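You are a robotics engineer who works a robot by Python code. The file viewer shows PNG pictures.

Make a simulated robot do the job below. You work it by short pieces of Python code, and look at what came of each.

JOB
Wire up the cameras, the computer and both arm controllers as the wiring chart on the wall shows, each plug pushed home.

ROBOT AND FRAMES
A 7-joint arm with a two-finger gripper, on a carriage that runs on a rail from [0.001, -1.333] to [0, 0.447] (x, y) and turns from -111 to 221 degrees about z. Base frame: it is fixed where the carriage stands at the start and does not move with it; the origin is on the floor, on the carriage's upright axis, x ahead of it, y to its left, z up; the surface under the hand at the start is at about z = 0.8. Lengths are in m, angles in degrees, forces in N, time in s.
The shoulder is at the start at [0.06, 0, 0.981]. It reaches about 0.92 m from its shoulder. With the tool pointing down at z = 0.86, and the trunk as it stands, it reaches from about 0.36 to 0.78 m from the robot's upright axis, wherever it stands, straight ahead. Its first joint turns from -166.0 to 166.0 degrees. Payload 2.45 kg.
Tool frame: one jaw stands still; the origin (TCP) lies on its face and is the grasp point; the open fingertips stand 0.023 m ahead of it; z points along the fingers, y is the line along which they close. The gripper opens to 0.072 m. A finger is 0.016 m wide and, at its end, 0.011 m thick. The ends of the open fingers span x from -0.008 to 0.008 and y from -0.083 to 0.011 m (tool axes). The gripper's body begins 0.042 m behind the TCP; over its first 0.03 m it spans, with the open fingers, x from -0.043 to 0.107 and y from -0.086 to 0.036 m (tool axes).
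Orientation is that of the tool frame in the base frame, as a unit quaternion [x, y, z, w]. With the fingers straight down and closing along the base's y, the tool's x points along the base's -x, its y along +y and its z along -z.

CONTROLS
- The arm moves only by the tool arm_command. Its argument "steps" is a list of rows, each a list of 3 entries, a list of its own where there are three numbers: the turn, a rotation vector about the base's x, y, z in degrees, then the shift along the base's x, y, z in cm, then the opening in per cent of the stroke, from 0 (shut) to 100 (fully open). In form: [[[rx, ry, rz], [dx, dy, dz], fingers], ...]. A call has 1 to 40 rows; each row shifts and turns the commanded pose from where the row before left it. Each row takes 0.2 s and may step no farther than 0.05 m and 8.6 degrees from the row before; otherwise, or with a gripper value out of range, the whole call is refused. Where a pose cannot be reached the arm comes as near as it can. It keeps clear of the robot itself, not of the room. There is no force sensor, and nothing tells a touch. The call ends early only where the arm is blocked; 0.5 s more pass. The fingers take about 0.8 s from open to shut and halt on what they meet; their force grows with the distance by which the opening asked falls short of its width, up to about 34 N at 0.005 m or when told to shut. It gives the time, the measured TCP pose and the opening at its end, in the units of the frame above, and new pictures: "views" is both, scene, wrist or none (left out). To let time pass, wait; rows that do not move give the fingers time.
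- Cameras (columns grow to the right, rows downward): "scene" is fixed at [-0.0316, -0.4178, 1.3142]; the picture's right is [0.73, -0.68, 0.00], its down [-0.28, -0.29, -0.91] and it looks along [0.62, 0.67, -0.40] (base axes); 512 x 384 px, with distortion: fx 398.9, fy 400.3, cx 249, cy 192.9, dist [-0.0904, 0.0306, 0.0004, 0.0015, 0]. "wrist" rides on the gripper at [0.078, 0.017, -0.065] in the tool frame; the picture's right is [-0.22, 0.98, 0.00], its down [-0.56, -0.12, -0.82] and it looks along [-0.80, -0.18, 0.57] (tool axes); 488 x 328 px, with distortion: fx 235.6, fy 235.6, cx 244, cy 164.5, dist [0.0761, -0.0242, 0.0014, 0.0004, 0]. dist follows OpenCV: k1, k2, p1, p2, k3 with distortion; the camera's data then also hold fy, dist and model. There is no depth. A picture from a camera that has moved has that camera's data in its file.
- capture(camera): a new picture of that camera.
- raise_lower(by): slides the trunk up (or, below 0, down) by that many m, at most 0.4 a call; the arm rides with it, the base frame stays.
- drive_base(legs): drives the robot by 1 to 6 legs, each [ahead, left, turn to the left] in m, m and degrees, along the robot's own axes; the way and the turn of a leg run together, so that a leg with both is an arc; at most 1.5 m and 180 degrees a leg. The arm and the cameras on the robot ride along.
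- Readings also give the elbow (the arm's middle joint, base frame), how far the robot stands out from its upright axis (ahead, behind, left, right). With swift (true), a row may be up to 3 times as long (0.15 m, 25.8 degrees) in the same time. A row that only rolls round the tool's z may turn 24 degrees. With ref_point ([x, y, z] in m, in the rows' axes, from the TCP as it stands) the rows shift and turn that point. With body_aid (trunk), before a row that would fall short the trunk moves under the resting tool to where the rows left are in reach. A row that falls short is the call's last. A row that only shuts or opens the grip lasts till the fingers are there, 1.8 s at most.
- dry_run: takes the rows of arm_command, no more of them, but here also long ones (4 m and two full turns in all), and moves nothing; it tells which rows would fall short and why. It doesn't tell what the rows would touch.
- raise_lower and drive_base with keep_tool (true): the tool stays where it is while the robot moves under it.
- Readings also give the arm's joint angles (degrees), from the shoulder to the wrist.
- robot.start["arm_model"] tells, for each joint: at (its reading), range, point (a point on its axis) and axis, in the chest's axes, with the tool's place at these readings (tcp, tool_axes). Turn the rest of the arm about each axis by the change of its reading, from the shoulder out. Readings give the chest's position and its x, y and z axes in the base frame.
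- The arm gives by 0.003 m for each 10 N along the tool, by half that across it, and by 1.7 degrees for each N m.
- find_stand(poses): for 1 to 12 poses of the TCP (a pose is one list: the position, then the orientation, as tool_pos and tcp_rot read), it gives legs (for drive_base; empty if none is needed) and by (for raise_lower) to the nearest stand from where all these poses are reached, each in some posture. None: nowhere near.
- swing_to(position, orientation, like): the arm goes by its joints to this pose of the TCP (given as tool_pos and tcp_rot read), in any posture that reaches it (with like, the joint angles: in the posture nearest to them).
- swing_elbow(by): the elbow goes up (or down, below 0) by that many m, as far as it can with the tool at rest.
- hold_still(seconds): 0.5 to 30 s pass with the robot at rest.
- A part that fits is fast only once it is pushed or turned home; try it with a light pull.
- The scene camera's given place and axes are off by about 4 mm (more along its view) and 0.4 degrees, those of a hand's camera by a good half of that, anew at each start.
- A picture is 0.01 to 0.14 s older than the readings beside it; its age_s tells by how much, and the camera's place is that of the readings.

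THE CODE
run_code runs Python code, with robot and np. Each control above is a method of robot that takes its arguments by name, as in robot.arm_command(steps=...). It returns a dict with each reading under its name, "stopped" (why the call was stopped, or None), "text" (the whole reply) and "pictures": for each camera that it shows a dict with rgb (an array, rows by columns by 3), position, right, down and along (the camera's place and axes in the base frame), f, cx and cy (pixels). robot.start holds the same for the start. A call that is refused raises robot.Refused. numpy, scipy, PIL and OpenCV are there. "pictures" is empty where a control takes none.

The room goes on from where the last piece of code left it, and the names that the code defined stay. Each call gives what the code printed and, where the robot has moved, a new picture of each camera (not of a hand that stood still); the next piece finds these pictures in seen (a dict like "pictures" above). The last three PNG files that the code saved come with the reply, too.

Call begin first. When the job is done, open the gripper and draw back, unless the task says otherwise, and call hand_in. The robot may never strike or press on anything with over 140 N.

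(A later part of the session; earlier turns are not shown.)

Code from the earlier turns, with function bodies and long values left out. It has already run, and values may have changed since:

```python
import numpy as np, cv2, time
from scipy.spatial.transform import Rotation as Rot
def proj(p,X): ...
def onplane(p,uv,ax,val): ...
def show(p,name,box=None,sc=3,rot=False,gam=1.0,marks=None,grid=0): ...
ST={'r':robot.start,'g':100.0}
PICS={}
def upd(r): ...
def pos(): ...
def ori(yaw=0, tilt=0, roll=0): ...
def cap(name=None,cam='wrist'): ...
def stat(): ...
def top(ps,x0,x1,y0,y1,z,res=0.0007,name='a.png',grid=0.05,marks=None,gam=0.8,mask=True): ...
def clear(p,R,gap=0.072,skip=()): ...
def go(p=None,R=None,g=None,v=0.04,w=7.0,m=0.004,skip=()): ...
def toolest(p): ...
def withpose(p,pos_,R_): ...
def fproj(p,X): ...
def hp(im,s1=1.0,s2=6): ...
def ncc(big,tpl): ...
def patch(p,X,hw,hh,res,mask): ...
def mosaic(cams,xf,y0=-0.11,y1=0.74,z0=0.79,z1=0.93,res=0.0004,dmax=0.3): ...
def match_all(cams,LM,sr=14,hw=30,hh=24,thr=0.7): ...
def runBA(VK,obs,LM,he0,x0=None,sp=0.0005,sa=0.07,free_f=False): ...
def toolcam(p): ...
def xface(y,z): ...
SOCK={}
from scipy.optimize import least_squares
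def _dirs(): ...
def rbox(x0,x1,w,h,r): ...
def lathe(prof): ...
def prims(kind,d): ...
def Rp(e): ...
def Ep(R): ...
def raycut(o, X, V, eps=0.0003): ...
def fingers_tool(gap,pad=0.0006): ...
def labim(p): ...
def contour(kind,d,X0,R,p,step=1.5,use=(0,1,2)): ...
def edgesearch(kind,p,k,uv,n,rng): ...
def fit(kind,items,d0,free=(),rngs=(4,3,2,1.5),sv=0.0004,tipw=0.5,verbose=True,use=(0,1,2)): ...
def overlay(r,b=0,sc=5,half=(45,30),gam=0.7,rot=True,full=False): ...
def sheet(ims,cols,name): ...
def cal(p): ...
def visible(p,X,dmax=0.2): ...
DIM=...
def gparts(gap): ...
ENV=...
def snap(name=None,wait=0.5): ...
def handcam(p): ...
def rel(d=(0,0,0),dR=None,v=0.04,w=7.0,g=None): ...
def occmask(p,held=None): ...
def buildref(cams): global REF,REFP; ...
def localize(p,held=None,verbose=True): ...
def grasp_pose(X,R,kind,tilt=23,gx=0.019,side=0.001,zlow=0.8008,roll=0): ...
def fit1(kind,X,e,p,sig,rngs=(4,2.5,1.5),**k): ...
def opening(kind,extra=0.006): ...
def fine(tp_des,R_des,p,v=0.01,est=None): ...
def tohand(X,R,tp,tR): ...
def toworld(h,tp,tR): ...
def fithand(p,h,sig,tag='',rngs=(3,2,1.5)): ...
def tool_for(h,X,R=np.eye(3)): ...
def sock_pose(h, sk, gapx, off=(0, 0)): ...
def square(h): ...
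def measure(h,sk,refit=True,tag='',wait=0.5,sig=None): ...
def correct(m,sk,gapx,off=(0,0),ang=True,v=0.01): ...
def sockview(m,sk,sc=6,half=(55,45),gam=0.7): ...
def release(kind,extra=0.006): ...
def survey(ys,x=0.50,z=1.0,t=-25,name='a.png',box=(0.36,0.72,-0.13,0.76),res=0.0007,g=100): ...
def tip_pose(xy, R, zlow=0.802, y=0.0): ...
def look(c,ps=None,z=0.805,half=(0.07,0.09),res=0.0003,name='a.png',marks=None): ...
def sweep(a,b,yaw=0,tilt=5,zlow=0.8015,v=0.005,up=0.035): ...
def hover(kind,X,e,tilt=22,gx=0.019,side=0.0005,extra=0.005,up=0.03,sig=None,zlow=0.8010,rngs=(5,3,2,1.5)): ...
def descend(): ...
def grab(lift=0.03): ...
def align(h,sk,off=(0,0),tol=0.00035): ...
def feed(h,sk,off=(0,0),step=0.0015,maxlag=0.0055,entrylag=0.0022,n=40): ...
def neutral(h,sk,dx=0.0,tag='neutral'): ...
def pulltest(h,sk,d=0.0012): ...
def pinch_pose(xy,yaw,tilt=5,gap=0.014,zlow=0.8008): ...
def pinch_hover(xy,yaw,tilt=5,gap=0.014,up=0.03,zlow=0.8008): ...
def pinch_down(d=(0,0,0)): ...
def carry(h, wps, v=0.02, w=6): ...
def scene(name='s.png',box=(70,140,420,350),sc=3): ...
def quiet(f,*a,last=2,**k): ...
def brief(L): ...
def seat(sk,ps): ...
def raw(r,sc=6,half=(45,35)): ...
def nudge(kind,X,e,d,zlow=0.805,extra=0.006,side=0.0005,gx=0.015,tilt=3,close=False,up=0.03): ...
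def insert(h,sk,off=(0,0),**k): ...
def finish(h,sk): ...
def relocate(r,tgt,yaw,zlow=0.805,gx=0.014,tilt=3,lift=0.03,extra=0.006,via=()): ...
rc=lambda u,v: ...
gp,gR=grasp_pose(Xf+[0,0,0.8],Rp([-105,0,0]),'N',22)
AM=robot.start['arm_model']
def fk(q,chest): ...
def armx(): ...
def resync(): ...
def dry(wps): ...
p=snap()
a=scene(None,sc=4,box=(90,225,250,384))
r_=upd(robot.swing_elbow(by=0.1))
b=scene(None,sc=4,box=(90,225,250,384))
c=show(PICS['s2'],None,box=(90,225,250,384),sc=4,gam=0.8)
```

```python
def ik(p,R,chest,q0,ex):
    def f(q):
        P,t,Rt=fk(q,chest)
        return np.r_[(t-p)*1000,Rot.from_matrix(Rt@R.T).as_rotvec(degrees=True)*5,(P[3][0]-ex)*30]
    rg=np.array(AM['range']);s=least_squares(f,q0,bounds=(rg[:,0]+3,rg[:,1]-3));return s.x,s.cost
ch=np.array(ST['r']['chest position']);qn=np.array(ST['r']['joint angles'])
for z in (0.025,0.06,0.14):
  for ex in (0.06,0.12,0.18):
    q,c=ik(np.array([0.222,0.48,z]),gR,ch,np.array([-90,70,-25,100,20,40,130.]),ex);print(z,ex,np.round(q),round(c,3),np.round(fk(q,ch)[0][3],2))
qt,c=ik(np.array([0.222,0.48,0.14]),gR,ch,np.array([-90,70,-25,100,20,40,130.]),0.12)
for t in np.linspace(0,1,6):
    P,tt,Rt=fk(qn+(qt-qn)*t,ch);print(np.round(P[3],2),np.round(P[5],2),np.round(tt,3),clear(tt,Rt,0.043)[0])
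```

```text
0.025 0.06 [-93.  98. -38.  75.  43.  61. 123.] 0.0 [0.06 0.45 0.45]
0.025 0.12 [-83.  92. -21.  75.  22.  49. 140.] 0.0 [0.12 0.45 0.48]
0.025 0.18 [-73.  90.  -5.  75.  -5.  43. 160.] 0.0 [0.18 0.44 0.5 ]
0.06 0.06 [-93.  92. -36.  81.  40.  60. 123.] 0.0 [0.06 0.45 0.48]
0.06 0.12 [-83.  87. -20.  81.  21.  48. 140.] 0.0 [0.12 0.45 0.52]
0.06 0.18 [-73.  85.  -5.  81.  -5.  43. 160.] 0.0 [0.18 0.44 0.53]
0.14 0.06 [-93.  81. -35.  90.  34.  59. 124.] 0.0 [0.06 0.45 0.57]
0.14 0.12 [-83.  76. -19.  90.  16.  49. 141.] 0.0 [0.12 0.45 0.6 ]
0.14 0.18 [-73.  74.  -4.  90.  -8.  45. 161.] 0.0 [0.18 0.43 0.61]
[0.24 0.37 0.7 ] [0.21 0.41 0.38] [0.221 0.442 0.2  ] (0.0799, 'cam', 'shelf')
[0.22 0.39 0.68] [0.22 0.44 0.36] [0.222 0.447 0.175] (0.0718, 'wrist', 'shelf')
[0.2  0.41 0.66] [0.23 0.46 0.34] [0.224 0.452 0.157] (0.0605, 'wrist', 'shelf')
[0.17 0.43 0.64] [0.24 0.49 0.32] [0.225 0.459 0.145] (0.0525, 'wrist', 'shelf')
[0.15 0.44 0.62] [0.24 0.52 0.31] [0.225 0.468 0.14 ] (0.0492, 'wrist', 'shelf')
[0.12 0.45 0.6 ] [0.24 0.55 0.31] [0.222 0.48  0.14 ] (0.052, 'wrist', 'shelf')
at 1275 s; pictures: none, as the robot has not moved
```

```python
r_=upd(robot.swing_to(position=[0.222,0.48,0.14],orientation=Rot.from_matrix(gR).as_quat().tolist(),like=qt.tolist()));resync();P=armx()
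def gosafe(p,R=None,g=None,step=0.025,v=0.013,m=0.004,xmax=0.22):
    p=np.array(p,float);p0=ST['cp'].copy();Ra=ST['cR'].copy();R=Ra if R is None else R
    rv=Rot.from_matrix(R@Ra.T).as_rotvec();n=int(max(1,np.ceil(np.linalg.norm(p-p0)/step),np.ceil(np.degrees(np.linalg.norm(rv))/6)))
    for i in range(1,n+1):
        go(p0+(p-p0)*i/n,Rot.from_rotvec(rv*i/n).as_matrix()@Ra,g=g,v=v,m=m)
        P=fk(ST['r']['joint angles'],np.array(ST['r']['chest position']))[0]
        if P[3][0]>xmax and P[3][2]<0.95: armx();raise RuntimeError('elbow drifting')
Xf=np.array([0.2015,0.448,0.006]);ef=[-106,0,0]
gp,gR=grasp_pose(Xf+[0,0,0.8],Rp(ef),'N',23,0.0195);gp[2]-=0.8
gosafe(gp+[0,0,0.035],gR,g=opening('N',0.007));armx();p=snap();stat()
r=fit1('N',Xf,ef,cal(p),[.003,.003,.0005,4,0.7,1],rngs=(8,5,3,1.5));print(r['X'],r['e'],r['dx'])
overlay(r,sc=4,half=(70,55),gam=0.5).save('a.png')
```

```text
elbow [0.12 0.45 0.6 ] fore [0.16 0.5  0.51] wrist [0.24 0.55 0.31] tcp [0.2225 0.48   0.1405] q [-82.9, 75.4, -18.7, 90.0, 14.6, 48.7, 141.9]
  elbow [0.13 0.45 0.52] fore [0.17 0.5  0.43] wrist [0.24 0.54 0.23] tcp [0.2156 0.4716 0.0597] q [-82.1, 86.1, -17.6, 81.7, 17.3, 47.4, 143.5]
t 1281.5 cmd [0.2172 0.4722 0.0601] y/t/r [-106.   23.    0.] dev [-1.6 -0.5 -0.1] [-0.2  0.1 -0.2] gap 0.0219 q [-82.1, 86.0, -17.6, 81.8, 17.4, 47.3, 143.5] chest [0.048 0.528]
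N n 129 rms 0.43 
[0.2031 0.4495 0.0067] [-106.8855    0.3061    0.1653] [-1.8905  1.0721  0.6725 -0.8855  0.3061  0.1653]
at 1281 s; pictures: scene, wrist, a.png
```

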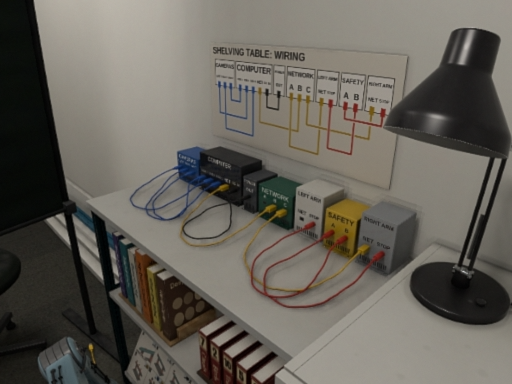

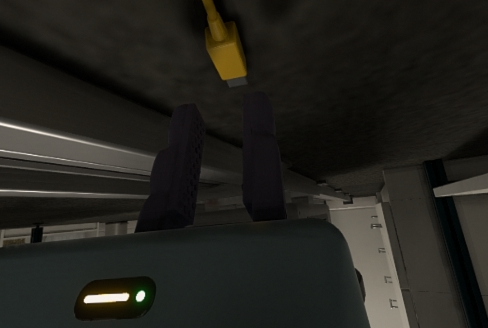

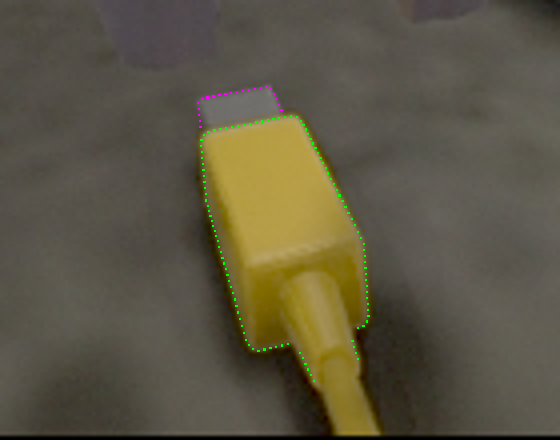

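```python
ST['hv']=(r,p,dict(tilt=23,gx=0.0195,side=0.001,zlow=0.0014))
h1=descend();armx();assert abs(h1['dx'][:3]).max()<2.5
h2,h3=grab(0.04);h=ST['h'];assert 0.0125<ST['p']['gap']<0.015
a=[overlay(h1,sc=4,half=(50,45),gam=0.5),overlay(h3,sc=4,half=(50,45),gam=0.5)]
gosafe([0.215,0.49,0.30],step=0.04,v=0.014);armx()
a+=[scene(None,sc=2,box=(0,200,200,384))];sheet(a,3,'a.png')
```

```text
down err [ 2.1 -0.6 -1.2]
  hand open X [ 17.59  -9.65 -27.83] e [ -0.46 -22.36  -0.28] dx [-0.62  0.09 -0.53 -0.16  0.01 -0.  ] gap 0.0219
  elbow [0.13 0.45 0.49] fore [0.17 0.5  0.4 ] wrist [0.24 0.54 0.19] tcp [0.2217 0.4726 0.0245] q [-81.4, 90.8, -17.7, 76.6, 18.1, 47.3, 144.3]
  hand closed X [ 17.86  -5.62 -27.74] e [ -0.   -22.58  -0.01] dx [ 0.22  0.63  0.19 -0.   -0.22 -0.01] gap 0.0139
  hand lifted X [ 17.88  -5.62 -27.73] e [  0.01 -22.48  -0.01] dx [ 0.01  0.01  0.01  0.01  0.1  -0.01] gap 0.0139
  elbow [0.09 0.41 0.72] fore [0.14 0.48 0.65] wrist [0.23 0.56 0.47] tcp [0.2151 0.4886 0.2998] q [-87.4, 57.3, -24.4, 97.8, 6.3, 62.9, 140.8]
at 1295 s; pictures: scene, wrist, a.png
```

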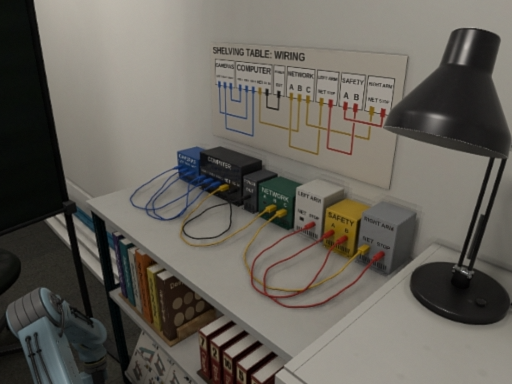

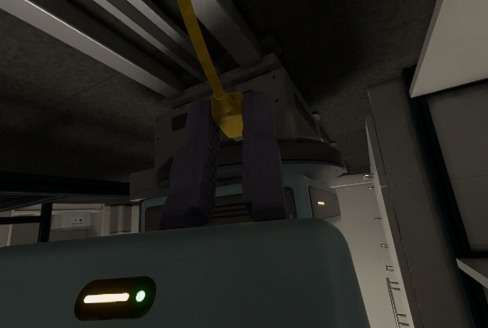

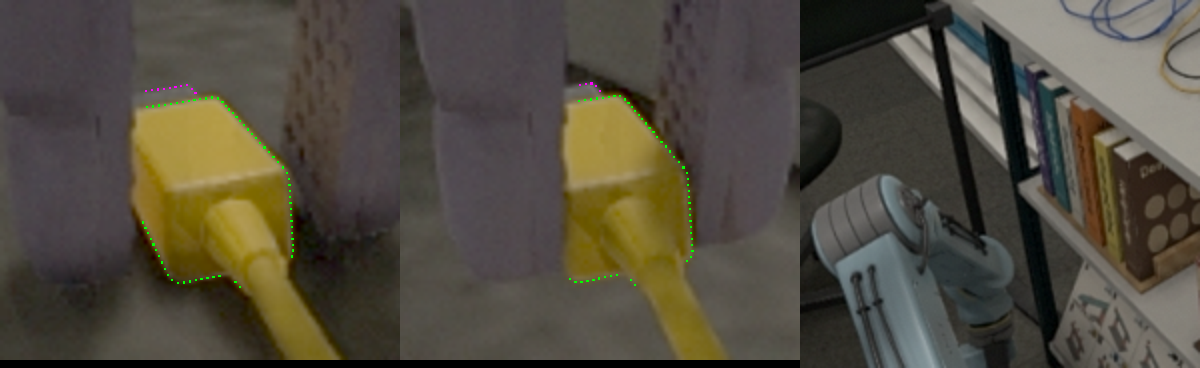

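```python
gosafe([0.215,0.50,0.66],step=0.04,v=0.012);armx();upd(robot.hold_still(seconds=2))
for by in (0.15,0.15,0.15,0.1):
    upd(robot.raise_lower(by=by))
p=resync();armx();stat();print(ST['r']['trunk travel left (down, up)'])
h4=fithand(p,h,[.0004,.0006,.0004,.2,1,.2],'up')
```

```text
elbow [0.08 0.28 0.86] fore [0.13 0.38 0.88] wrist [0.23 0.57 0.83] tcp [0.2143 0.5037 0.6601] q [-89.2, 30.6, -29.0, 75.8, -33.5, 123.5, 124.2]
  elbow [0.08 0.28 1.41] fore [0.13 0.38 1.43] wrist [0.24 0.57 1.38] tcp [0.2141 0.5025 1.2083] q [-88.9, 30.5, -28.5, 75.9, -33.6, 123.3, 124.5]
t 1323.3 cmd [0.2145 0.5028 1.2086] y/t/r [-106.6   22.8    0.2] dev [-0.4 -0.3 -0.3] [ 0.   0.  -0.1] gap 0.0139 q [-88.9, 30.5, -28.5, 75.9, -33.6, 123.3, 124.5] chest [0.048 1.08 ]
[-0.563, 0.027]
  hand up X [ 17.91  -5.56 -27.76] e [  0.02 -22.73  -0.01] dx [ 0.04  0.06 -0.02  0.02 -0.25 -0.02] gap 0.0139
at 1324 s; pictures: scene, wrist
```

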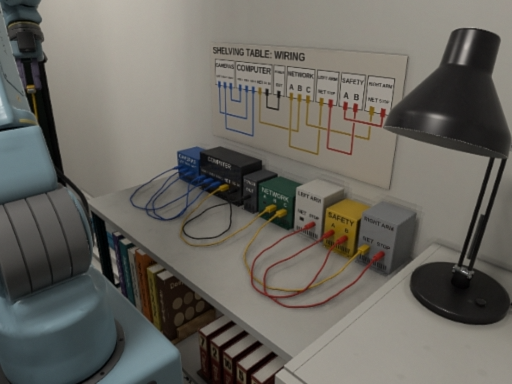

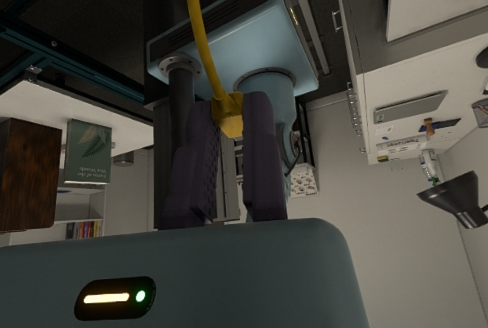

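```python
dry([([0.24,0.44,1.32],ori(-100,23)),([0.25,0.40,1.45],ori(-90,23))])
ch2=np.array([0,0.3,1.08])
for pp in ([0.41,0.55,1.45],[0.41,0.5,1.38],[0.42,0.2,1.15],[0.42,0.05,0.95]):
    q,c=ik(np.array(pp),ori(-90,23),ch2,np.array([-50,20,-30,70,-20,120,70.]),0.15);print(pp,np.round(q),round(c,2))
```

```text
would fall short: row 2 (row 2: joint 6 at its end (1 is at the shoulder); short by 0.098 m and 7.0 degrees; no clear posture reaches the last pose from here; it does with the tool turned by [30.0, 0.0, 0.0] degrees about the base axes; with body_aid the robot looks for a place from which the rows are in reach)
[0.41, 0.55, 1.45] [-74.  25. -62.  52. -72. 161.  32.] 405.52
[0.41, 0.5, 1.38] [-50.  13. -17.  70. -71. 142.  64.] 0.0
[0.42, 0.2, 1.15] [-56.  14. -70. 121. -28.  58.  70.] 0.0
[0.42, 0.05, 0.95] [  80.   78.   88.  126. -140.  122.   94.] 0.18
at 1329 s; pictures: scene, wrist
```

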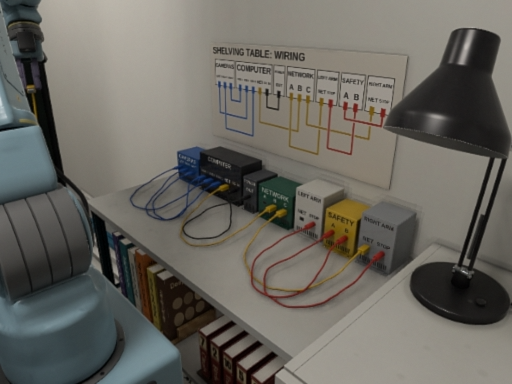

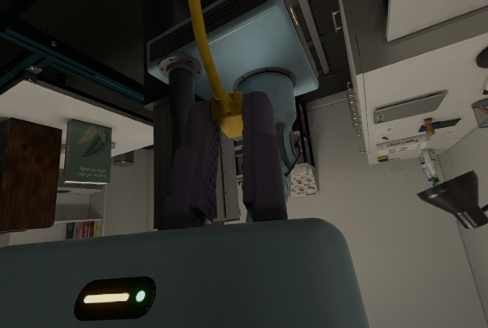

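```python
go([0.27,0.58,1.21],ori(-92,23),v=0.01,w=3)
r_=upd(robot.drive_base(legs=[[0,0.30,0]],keep_tool=True));print(r_['robot x, y, heading']);resync();armx();stat()
for t in (23,40,55):
    print(t,end=' ');dry([([0.29,0.57,1.30],ori(-90,(t+23)/2)),([0.30,0.55,1.43],ori(-90,t)),([0.41,0.54,1.43],ori(-90,t)),([0.41,0.42,1.25],ori(-90,t)),([0.42,0.15,1.0],ori(-90,23))])
```

```text
[0.0002, 0.3508, -0.5]
  elbow [0.09 0.41 1.48] fore [0.15 0.5  1.47] wrist [0.27 0.66 1.38] tcp [0.2729 0.5824 1.2103] q [-81.3, 3.9, -28.3, 112.0, -42.2, 101.3, 116.5]
t 1343.1 cmd [0.2723 0.5832 1.2107] y/t/r [-92.5  23.1  -0.5] dev [ 0.6 -0.8 -0.4] [ 0.1  0.  -0.1] gap 0.0139 q [-81.3, 3.9, -28.3, 112.0, -42.2, 101.3, 116.5] chest [0.353 1.08 ]
23 every row is in reach
40 would fall short: row 2 (row 2: the arm would meet the robot's body; short by 0.007 m and 0.0 degrees; another posture of the arm reaches the last pose; with body_aid the robot looks for a place from which the rows are in reach)
55 would fall short: row 2 (row 2: the arm would meet the robot's body; short by 0.029 m and 4.0 degrees; another posture of the arm reaches the last pose; with body_aid the robot looks for a place from which the rows are in reach)
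at 1345 s; pictures: scene, wrist
```

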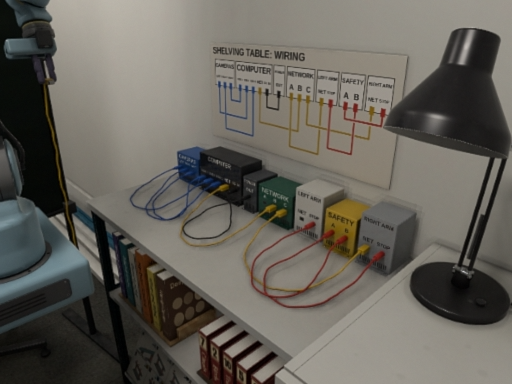

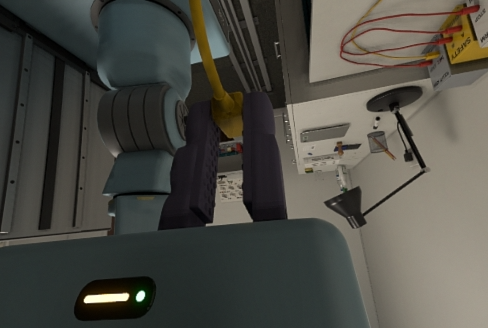

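```python
go([0.285,0.57,1.30],ori(-90,23),v=0.01,w=3);go([0.29,0.55,1.43],ori(-90,23),v=0.01,w=3);upd(robot.hold_still(seconds=3));stat()
p=cap(None,'scene')
marks=[proj(p,[0.29,0.62,z]) for z in (0.75,0.80,0.85,0.90)]
show(p,'a.png',box=(20,0,200,260),sc=3,gam=0.7,marks=marks);print(np.round(marks))
```

```text
t 1360.9 cmd [0.29 0.55 1.43] y/t/r [-90.  23.   0.] dev [1.9 1.4 1.8] [ 0.3 -0.1  0.1] gap 0.0139 q [-123.5, 7.1, -84.4, 75.3, -85.5, 162.9, 50.2] chest [0.353 1.08 ]
[[ 84. 235.]
 [ 81. 220.]
 [ 78. 204.]
 [ 74. 187.]]
at 1362 s; pictures: scene, wrist, a.png
```

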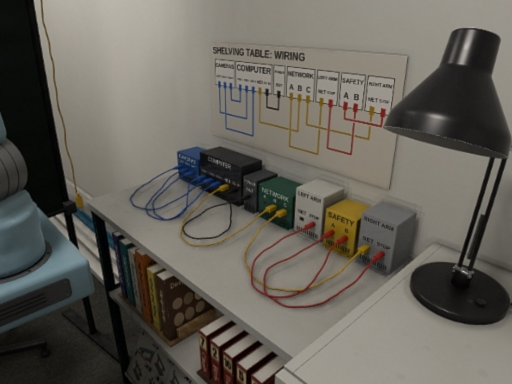

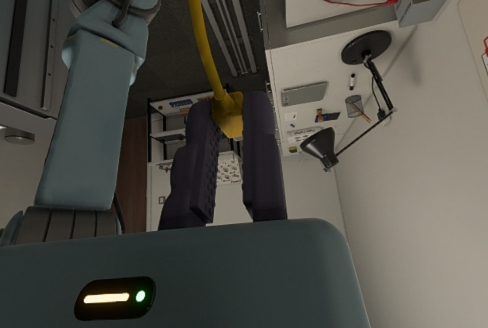

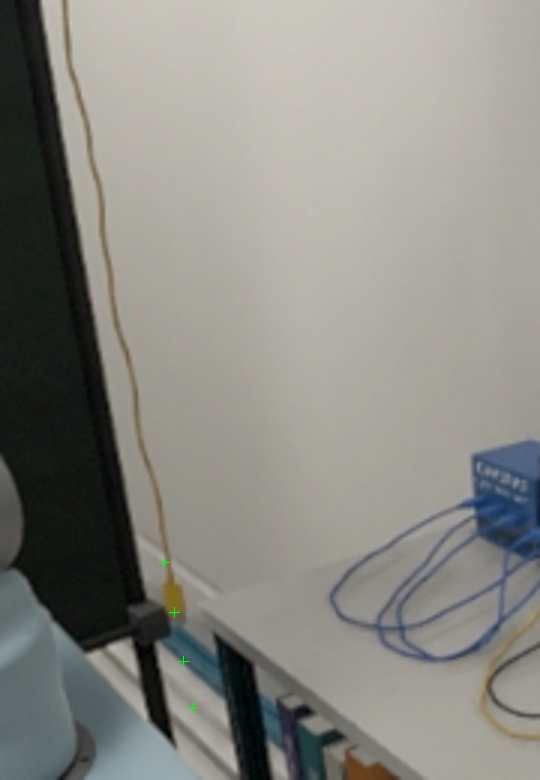

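```python
go([0.416,0.54,1.425],v=0.005);upd(robot.hold_still(seconds=4))
go([0.416,0.535,1.392],v=0.004);go([0.416,0.47,1.345],v=0.005)
a=scene(None,sc=3,box=(80,120,260,290))
go([0.418,0.32,1.22],v=0.007);upd(robot.hold_still(seconds=1))
b=scene(None,sc=3,box=(80,120,260,290));sheet([a,b],2,'a.png');stat()
```

```text
t 1388.5 cmd [0.418 0.32  1.22 ] y/t/r [-90.  23.   0.] dev [ 2.1 -1.7 -2.2] [ 0.3 -0.1  0.1] gap 0.0139 q [-79.0, 7.2, -79.2, 113.0, -39.5, 78.6, 74.3] chest [0.353 1.08 ]
at 1388 s; pictures: scene, wrist, a.png
```

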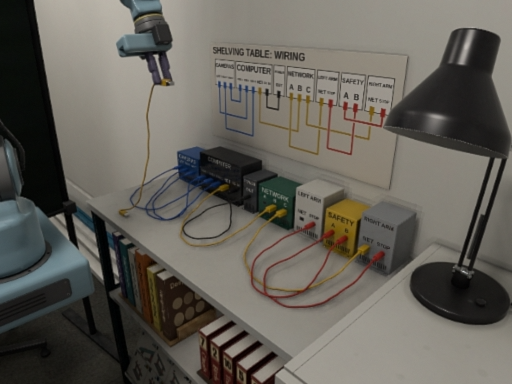

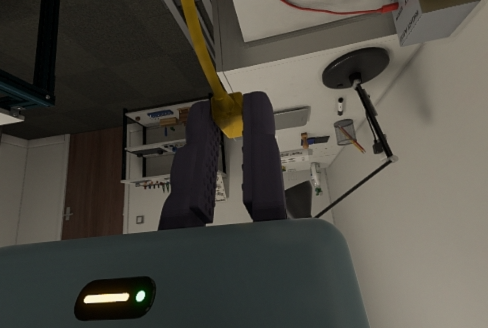

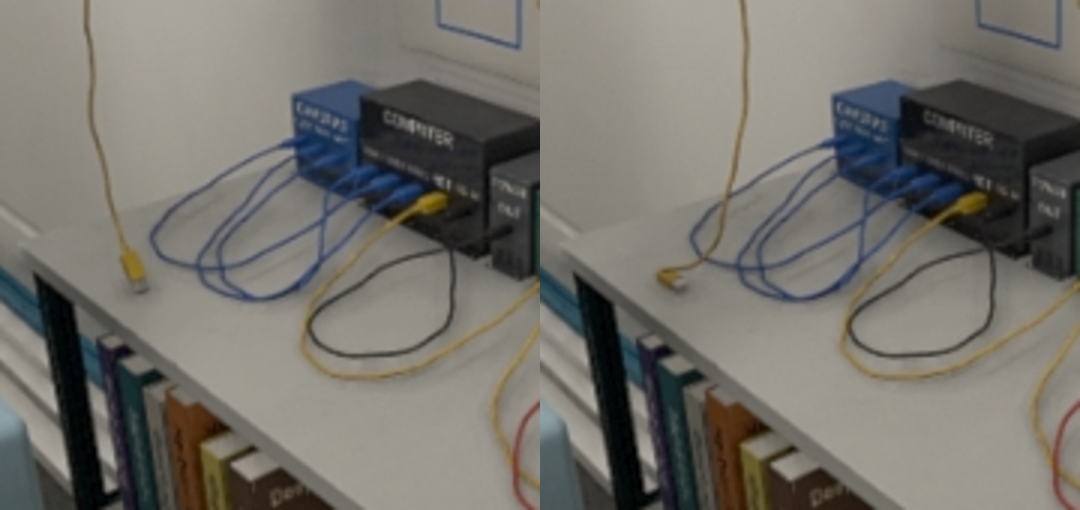

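```python
go([0.43,0.16,1.12],v=0.006);a=scene(None,sc=3,box=(80,150,260,290))
go([0.44,0.06,1.02],v=0.005);upd(robot.hold_still(seconds=1))
b=scene(None,sc=3,box=(80,150,260,290));sheet([a,b],2,'a.png');stat()
```

```text
t 1402.6 cmd [0.44 0.06 1.02] y/t/r [-90.  23.   0.] dev [ 0.2 -0.6 -0.7] [ 0.3 -0.1  0.1] gap 0.0139 q [-2.8, 33.7, -43.9, 116.8, 2.0, 28.4, 41.2] chest [0.353 1.08 ]
at 1403 s; pictures: scene, wrist, a.png
```

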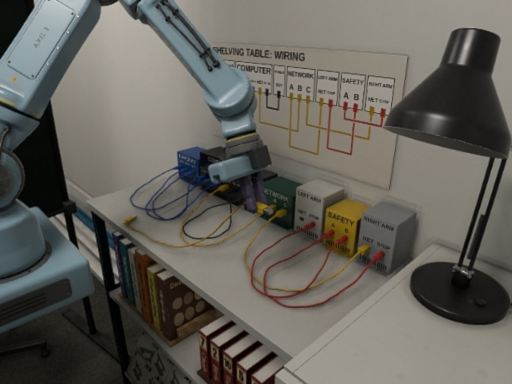

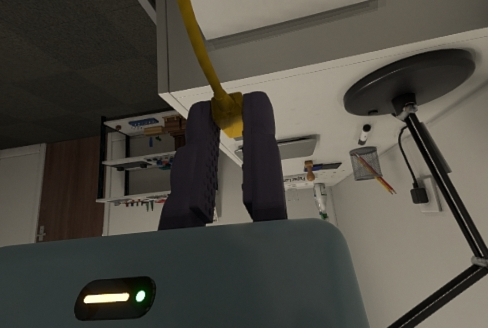

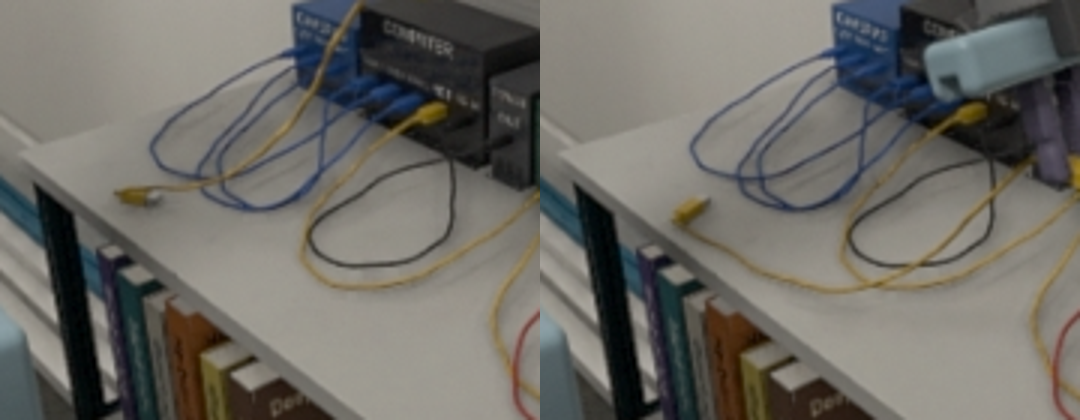

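```python
stat()
print(h)
import inspect
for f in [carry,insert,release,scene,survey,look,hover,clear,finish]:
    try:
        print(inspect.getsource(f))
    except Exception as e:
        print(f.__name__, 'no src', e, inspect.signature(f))
```

```text
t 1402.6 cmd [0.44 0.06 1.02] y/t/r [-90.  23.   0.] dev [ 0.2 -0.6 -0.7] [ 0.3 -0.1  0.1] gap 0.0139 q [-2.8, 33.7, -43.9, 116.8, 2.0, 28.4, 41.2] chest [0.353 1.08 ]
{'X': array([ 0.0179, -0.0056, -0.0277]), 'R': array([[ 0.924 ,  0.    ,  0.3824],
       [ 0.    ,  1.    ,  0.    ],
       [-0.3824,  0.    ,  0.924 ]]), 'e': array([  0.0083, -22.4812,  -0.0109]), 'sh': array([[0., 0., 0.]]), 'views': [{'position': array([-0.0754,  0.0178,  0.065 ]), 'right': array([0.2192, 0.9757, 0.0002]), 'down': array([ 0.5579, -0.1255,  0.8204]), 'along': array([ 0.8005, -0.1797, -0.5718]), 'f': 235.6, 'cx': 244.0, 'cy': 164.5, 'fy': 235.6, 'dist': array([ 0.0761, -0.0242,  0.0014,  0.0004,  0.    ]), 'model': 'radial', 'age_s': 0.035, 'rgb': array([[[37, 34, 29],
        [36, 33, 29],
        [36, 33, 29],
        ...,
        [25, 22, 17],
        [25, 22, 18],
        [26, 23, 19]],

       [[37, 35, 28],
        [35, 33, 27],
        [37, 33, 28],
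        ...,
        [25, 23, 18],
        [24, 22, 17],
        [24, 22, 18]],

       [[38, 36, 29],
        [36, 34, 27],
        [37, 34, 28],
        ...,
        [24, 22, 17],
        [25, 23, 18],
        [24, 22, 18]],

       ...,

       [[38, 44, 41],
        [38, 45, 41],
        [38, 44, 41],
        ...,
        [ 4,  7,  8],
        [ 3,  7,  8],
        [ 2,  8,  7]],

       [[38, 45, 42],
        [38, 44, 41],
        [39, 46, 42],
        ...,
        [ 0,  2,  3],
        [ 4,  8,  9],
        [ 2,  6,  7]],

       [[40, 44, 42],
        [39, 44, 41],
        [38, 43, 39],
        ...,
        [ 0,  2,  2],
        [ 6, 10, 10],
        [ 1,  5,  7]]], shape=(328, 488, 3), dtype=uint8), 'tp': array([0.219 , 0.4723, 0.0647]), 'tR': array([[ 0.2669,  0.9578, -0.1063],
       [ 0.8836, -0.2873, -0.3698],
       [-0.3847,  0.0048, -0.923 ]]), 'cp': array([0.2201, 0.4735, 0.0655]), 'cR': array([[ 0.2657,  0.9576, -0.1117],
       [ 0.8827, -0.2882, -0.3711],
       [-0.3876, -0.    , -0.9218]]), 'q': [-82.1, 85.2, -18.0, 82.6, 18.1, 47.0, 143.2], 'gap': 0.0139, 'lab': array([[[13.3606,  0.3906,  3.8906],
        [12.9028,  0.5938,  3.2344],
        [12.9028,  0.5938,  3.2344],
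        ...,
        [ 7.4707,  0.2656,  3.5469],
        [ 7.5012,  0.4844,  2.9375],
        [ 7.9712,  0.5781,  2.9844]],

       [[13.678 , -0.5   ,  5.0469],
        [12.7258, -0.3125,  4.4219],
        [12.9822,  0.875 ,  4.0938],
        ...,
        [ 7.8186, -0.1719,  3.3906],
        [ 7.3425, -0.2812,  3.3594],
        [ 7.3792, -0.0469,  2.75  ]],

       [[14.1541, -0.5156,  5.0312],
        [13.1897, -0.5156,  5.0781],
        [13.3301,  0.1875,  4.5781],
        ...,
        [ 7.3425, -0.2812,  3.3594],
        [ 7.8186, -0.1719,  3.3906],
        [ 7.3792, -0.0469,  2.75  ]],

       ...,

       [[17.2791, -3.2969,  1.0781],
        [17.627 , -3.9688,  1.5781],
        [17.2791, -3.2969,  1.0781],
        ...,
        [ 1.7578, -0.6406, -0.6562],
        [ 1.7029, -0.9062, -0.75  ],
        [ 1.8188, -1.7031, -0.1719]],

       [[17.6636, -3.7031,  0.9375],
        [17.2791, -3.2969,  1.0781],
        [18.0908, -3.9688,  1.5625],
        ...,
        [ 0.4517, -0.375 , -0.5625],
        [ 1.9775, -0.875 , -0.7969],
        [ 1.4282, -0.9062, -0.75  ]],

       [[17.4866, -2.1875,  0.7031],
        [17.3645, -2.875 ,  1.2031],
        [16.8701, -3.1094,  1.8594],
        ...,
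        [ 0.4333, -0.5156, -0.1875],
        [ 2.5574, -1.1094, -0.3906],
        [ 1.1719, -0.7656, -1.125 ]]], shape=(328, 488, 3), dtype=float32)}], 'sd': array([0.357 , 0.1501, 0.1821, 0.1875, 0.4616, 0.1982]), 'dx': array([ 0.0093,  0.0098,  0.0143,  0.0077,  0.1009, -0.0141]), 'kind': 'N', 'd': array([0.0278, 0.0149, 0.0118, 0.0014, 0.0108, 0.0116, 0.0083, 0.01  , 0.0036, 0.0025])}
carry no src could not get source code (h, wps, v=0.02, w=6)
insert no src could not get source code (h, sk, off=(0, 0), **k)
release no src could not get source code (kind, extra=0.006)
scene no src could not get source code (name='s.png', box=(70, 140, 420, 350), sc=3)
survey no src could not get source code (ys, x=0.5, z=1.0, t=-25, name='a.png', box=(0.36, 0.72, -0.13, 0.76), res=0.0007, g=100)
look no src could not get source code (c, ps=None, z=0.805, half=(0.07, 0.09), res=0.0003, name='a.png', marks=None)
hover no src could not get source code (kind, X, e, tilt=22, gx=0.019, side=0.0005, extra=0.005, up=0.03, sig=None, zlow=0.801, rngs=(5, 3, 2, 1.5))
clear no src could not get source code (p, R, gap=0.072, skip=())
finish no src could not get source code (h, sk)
at 1403 s; pictures: none, as the robot has not moved
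```

```python
import glob,os
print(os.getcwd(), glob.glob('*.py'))
scene('s.png')
import re
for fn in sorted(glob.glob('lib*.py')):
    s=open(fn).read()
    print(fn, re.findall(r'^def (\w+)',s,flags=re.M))
```

```text
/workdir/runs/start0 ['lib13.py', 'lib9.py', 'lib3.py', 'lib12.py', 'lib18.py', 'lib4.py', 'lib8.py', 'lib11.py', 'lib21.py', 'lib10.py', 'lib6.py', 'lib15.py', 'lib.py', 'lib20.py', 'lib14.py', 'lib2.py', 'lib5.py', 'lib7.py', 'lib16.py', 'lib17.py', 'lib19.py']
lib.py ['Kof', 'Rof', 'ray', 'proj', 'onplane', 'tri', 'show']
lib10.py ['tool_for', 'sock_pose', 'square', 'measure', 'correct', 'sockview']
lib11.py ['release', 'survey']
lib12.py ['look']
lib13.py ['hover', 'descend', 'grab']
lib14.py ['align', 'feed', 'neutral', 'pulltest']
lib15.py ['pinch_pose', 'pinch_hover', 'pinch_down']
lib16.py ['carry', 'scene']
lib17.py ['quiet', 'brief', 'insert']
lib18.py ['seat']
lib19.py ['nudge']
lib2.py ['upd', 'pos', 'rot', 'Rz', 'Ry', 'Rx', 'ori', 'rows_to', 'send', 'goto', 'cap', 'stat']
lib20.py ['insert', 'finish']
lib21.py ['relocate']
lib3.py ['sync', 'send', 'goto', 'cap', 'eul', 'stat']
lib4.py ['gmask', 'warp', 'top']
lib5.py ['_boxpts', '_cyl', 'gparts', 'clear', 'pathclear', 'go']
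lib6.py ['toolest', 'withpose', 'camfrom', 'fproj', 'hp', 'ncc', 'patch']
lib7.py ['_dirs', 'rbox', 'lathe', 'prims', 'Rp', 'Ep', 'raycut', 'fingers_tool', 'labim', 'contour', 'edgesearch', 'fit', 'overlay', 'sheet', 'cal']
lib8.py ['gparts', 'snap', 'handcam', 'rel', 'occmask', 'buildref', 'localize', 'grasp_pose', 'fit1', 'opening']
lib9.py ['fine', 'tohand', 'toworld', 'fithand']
at 1403 s; pictures: s.png
```

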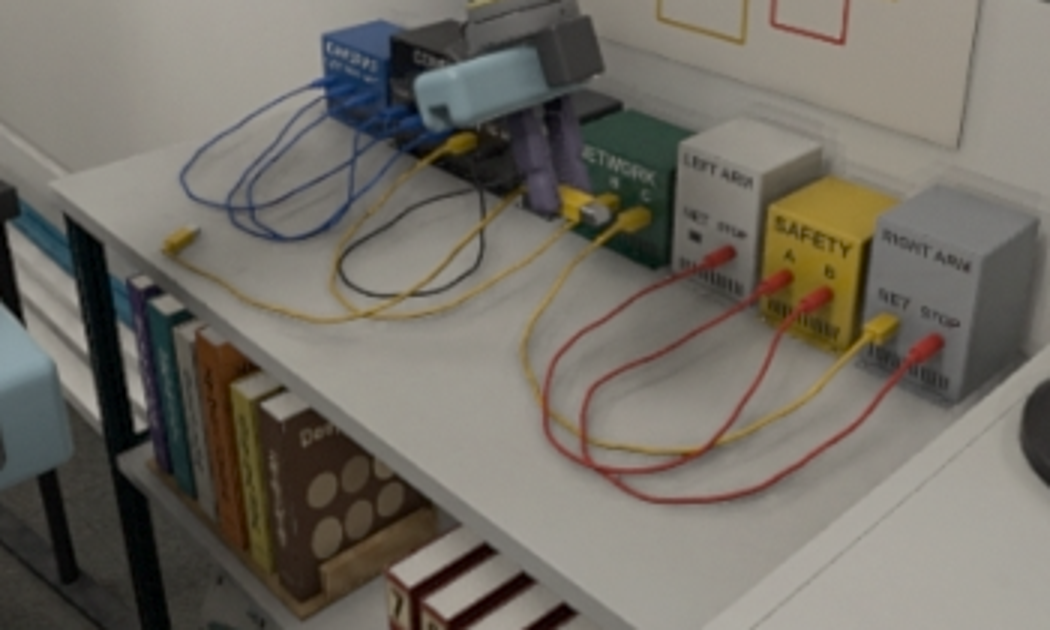

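```python
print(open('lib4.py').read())
p=cap(None,'scene')
print(p.keys())
for u in [(130,220),(126,224),(135,216),(150,236),(175,247),(190,245)]:
    print(u,onplane(p,u,0.805))
```

```text
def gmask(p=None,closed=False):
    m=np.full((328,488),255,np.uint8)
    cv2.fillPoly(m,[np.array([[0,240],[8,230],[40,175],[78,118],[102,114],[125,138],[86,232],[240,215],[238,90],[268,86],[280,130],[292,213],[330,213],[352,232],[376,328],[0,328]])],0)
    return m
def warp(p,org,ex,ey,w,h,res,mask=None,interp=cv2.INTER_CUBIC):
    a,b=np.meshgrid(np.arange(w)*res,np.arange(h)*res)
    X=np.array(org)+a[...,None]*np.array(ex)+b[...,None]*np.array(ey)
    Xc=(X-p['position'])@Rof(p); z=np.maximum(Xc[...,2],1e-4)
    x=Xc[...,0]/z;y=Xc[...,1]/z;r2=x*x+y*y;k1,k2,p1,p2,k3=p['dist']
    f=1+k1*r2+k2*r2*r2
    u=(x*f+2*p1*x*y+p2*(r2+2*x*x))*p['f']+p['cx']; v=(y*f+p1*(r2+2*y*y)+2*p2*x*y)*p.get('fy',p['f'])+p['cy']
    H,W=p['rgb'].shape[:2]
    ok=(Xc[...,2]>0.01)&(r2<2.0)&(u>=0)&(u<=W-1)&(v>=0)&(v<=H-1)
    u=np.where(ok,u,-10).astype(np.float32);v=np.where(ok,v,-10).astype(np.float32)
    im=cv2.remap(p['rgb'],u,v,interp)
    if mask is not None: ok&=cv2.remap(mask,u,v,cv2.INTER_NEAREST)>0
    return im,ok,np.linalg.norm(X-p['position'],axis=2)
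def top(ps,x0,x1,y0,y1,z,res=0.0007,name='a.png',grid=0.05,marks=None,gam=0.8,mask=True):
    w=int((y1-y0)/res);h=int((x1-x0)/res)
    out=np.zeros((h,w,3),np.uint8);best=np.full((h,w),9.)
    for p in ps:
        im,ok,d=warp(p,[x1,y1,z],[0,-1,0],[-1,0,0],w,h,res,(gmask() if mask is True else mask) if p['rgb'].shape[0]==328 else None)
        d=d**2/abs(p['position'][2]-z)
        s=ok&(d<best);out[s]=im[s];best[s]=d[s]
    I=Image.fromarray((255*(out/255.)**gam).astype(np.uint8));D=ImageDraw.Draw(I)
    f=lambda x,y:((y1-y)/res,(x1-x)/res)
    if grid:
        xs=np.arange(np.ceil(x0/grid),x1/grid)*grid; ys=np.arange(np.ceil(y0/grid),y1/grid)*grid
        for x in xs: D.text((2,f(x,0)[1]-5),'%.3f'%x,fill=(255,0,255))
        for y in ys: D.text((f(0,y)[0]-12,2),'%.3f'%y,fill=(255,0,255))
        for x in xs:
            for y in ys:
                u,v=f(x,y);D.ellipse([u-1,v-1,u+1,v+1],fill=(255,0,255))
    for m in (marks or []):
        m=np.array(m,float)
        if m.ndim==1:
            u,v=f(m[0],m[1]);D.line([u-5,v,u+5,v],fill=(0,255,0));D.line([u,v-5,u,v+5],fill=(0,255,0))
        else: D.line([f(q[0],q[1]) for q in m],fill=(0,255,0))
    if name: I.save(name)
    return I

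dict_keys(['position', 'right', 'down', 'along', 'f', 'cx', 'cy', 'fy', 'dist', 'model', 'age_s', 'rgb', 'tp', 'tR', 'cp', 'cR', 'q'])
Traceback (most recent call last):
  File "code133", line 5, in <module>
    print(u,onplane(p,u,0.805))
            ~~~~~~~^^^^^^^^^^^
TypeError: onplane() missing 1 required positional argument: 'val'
at 1403 s; pictures: none, as the robot has not moved
```

```python
print(p['position'],p['along'])
I=top([p],0.34,0.72,-0.13,0.76,0.803,res=0.0008,name='a.png')
```

```text
[-0.0316 -0.4178  1.3142] [ 0.6247  0.6684 -0.4038]
at 1403 s; pictures: a.png
```

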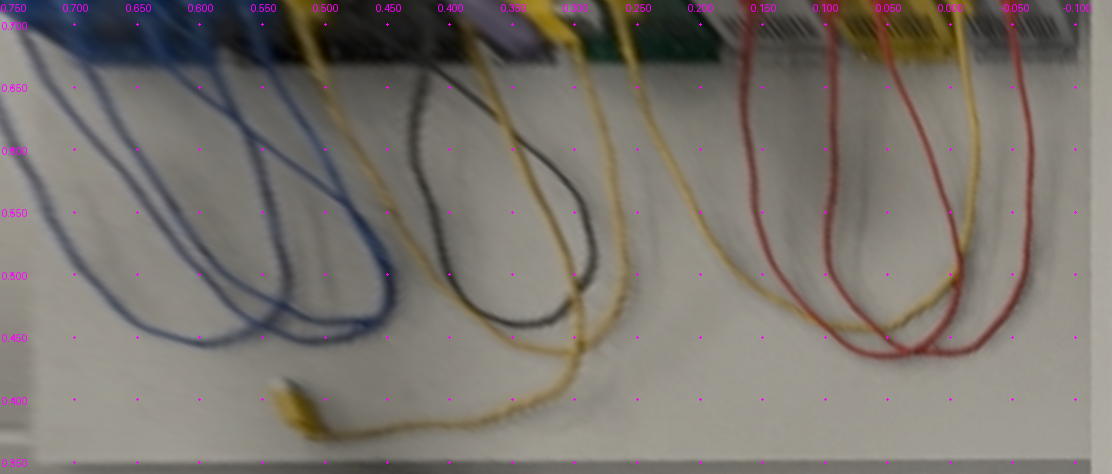

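```python
sk='LNET'
print(SOCK[sk], clear(*sock_pose(h,sk,0),0.02)[:2])
carry(h,[(0.56,0.04,0.99,-70)],v=0.015,w=4)
stat()
a=scene(None)
carry(h,[(0.61,0.08,0.96,-45)],v=0.012,w=4)
stat()
p=cap(None,'scene');I=top([p],0.34,0.72,-0.13,0.76,0.803,res=0.0008,name='a.png')
scene('s.png')
```

```text
[0.6962 0.1566 0.845 ] [(0.0046, 'motor', 'la'), (0.0109, 'finger', 'la')]
t 1404.6 cmd [0.556  0.0674 1.0088] y/t/r [-70.   22.5   0. ] dev [ 0.5 -0.5  1.1] [ 0.1  0.1 -0.2] gap 0.0139 q [3.3, 40.1, -31.5, 99.9, 0.4, 32.6, 29.1] chest [0.353 1.08 ]
t 1406.4 cmd [0.5948 0.1031 0.9788] y/t/r [-45.   22.5   0. ] dev [ 0.8 -1.3 -0.4] [-0.1 -0.2 -0.2] gap 0.0139 q [11.1, 40.6, -16.1, 100.4, -0.5, 22.1, 13.2] chest [0.353 1.08 ]
at 1406 s; pictures: scene, wrist, a.png, s.png
```

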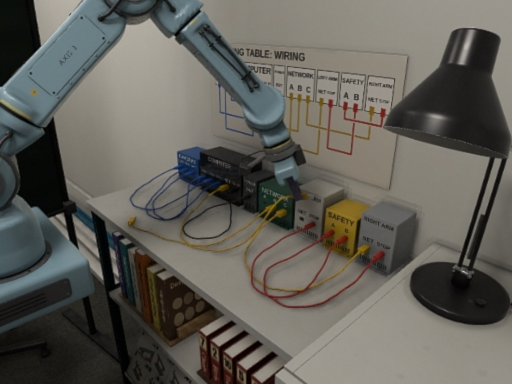

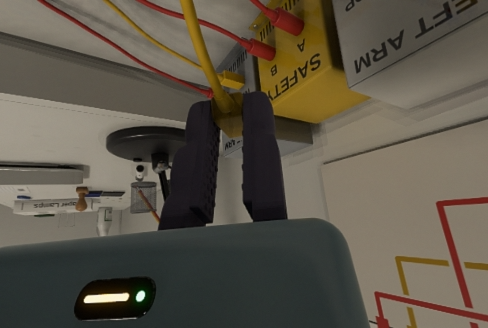

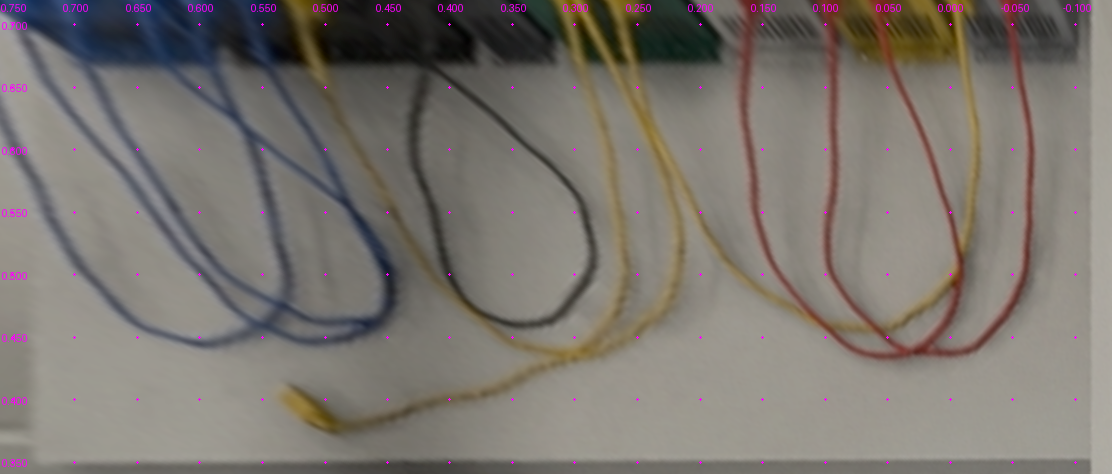

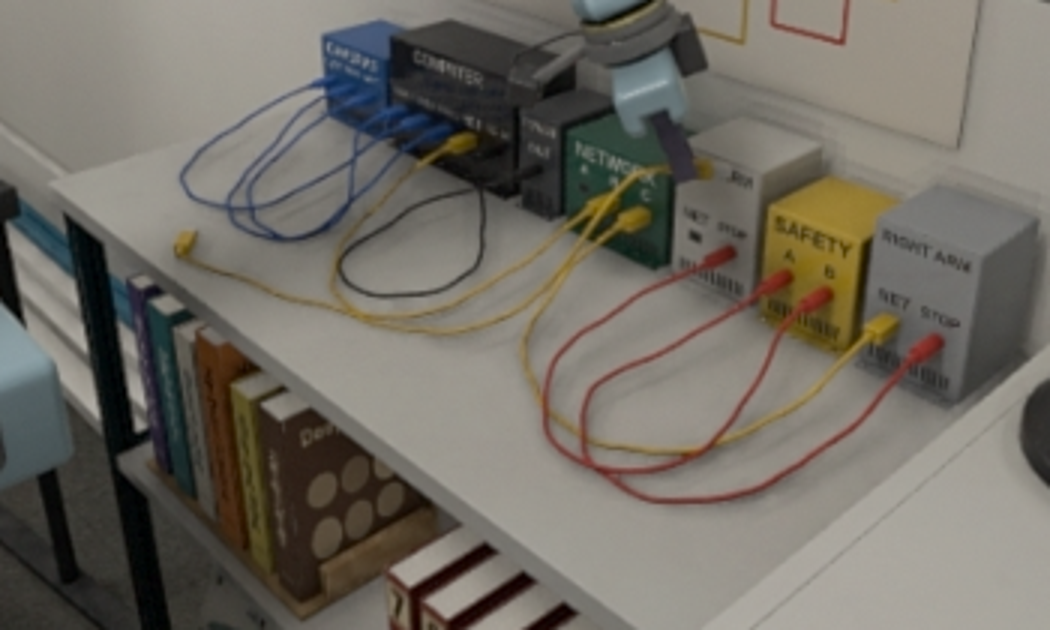

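```python
carry(h,[(0.64,0.125,0.93,-20),(0.655,0.157,0.90,0)],v=0.012,w=4)
stat()
p=cap(None,'scene');I=top([p],0.34,0.72,-0.13,0.76,0.803,res=0.0008,name='a.png')
scene('s.png')
```

```text
t 1409.8 cmd [0.6279 0.1626 0.9188] y/t/r [ 0.  22.5  0. ] dev [ 0.9 -0.8  1.1] [-0.1 -0.3 -0. ] gap 0.0139 q [30.1, 47.1, 14.1, 99.5, -11.6, 15.3, -19.3] chest [0.353 1.08 ]
at 1410 s; pictures: scene, wrist, a.png, s.png
```

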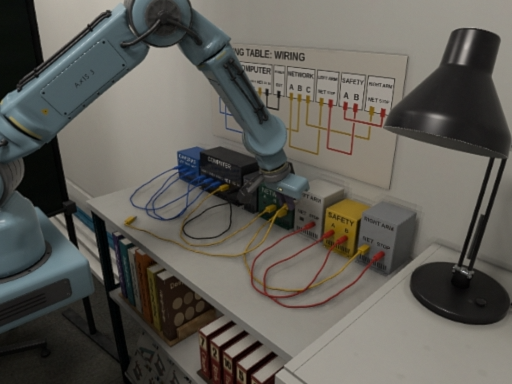

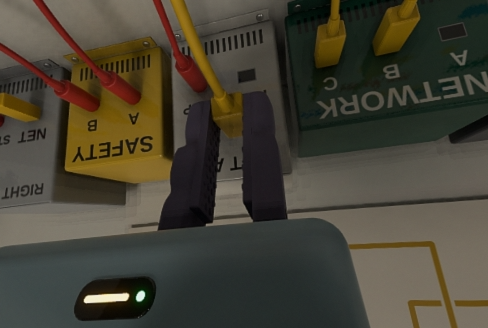

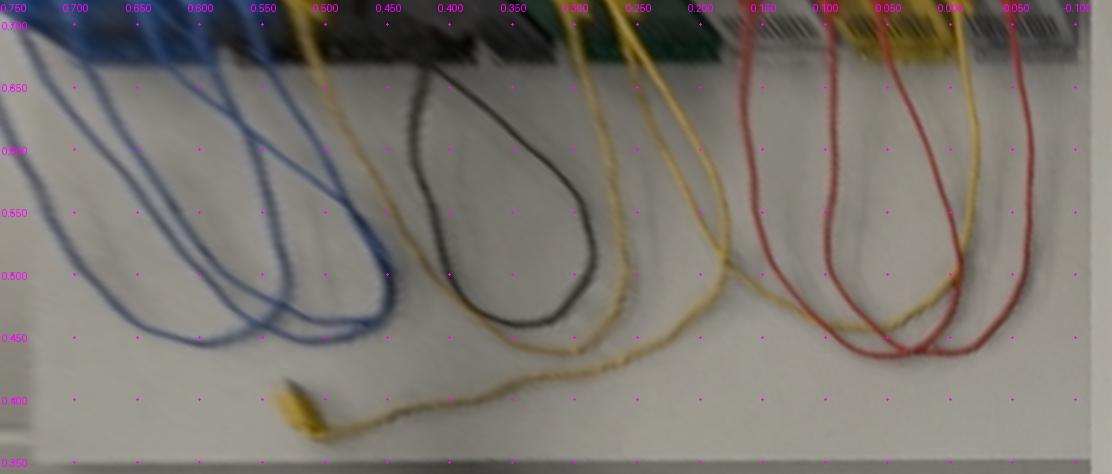

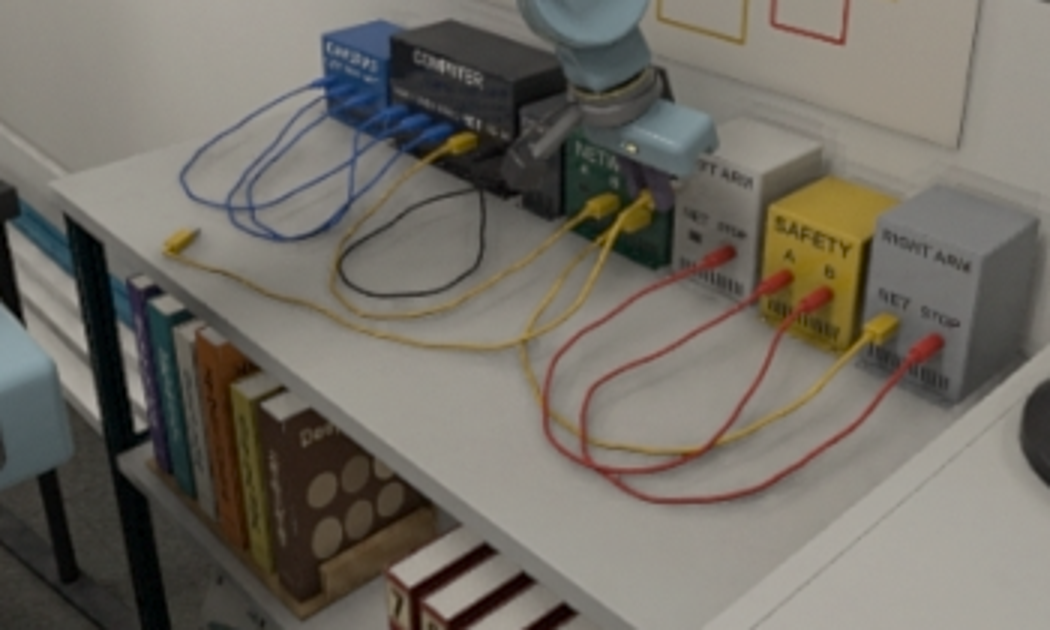

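```python
print(SOCK['LSTOP'],SOCK['LNET'],SOCK['A'],SOCK['B'],DIM['J'],opening('N',0.005))
r=robot.raise_lower(by=-0.10,keep_tool=True);print(r['text'][:600]);resync();stat()
```

```text
[0.6963 0.1186 0.8449] [0.6962 0.1566 0.845 ] [0.696  0.291  0.8448] [0.6961 0.2529 0.8448] [0.028  0.0132 0.0132 0.0008 0.0295 0.0064 0.0064 0.01   0.0035 0.0025] 27.63888888888889
time: 1412.0
tool_pos: [0.6267, 0.1608, 0.9204]
tcp_rot: [0.0, 0.98, -0.001, 0.197]
finger_gap: 0.0139
joint angles: [32.0, 37.5, 16.6, 97.1, -12.8, 29.1, -23.8]
elbow: [0.3002, 0.2156, 1.2805]
trunk travel left (down, up): [-0.464, 0.126]
robot x, y, heading: [0.0002, 0.3508, -0.5]
stands out: [0.65, 0.228, 0.305, 1.896]
chest position: [0.0009, 0.3526, 0.9797]
chest axes: [[1.0, -0.0049, 0.0001], [0.0049, 1.0, 0.0], [-0.0001, 0.0, 1.0]]
t 1412.5 cmd [0.627  0.161  0.9203] y/t/r [ 0.  22.7 -0.1] dev [-0.2 -0.2 -0.4] [-0. -0. -0.] gap 0.0139 q [31.9, 37.6, 16.6, 97.1, -12.8, 29.1, -23.7] chest [0.353 0.98 ]
at 1412 s; pictures: scene, wrist
```

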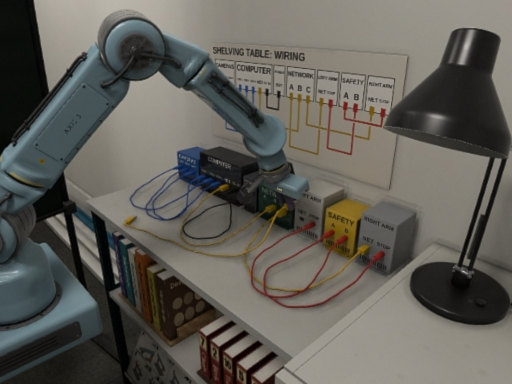

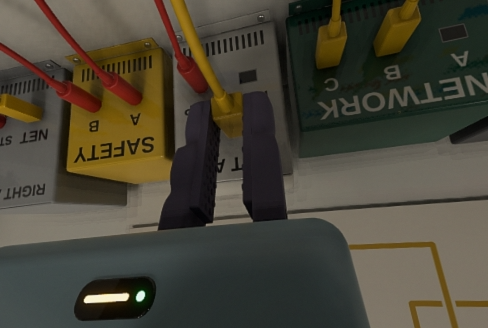

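```python
carry(h,[(0.668,0.157,0.87,0),(0.668,0.157,0.847,0)],v=0.008)
m=align(h,sk)
sockview(m,sk,sc=6).save('a.png')
```

```text
a gap 21.45 tip x -8.45 y 0.06 z -1.35 | ang [ 0.  -0.1  0.2] | inhand [-0.  -0.   0.1  0.1] | lag [ 1.62 -0.04 -1.29] n 15
a gap 18.78 tip x -5.78 y -0.91 z 0.21 | ang [ 0.  -0.   0.2] | inhand [-0.   0.   0.1  0.2] | lag [ 1.85 -1.04 -1.02] n 15
a gap 17.45 tip x -4.45 y 0.60 z 0.33 | ang [ 0.   0.3 -0.1] | inhand [-0.  -0.   0.1  0.1] | lag [ 1.29 -0.34 -0.96] n 15
a gap 15.97 tip x -2.97 y 0.65 z 0.24 | ang [ 0.   0.3 -0.1] | inhand [ 0.  -0.   0.1  0.1] | lag [ 1.22  0.15 -0.77] n 15
a gap 14.58 tip x -1.58 y -0.21 z -0.37 | ang [ 0.1  0.3 -0.1] | inhand [ 0.  -0.   0.1  0.1] | lag [ 1.58 -0.39 -1.2 ] n 15
a gap 14.52 tip x -1.52 y -0.15 z -0.38 | ang [ 0.1  0.3 -0.1] | inhand [ 0.  -0.   0.1  0.1] | lag [ 1.8  -0.53 -1.48] n 15
a gap 14.54 tip x -1.54 y -0.18 z 0.62 | ang [ 0.1  0.3 -0.1] | inhand [ 0.  -0.   0.1  0.1] | lag [ 1.95 -0.67 -0.65] n 15
at 1422 s; pictures: scene, wrist, a.png
```

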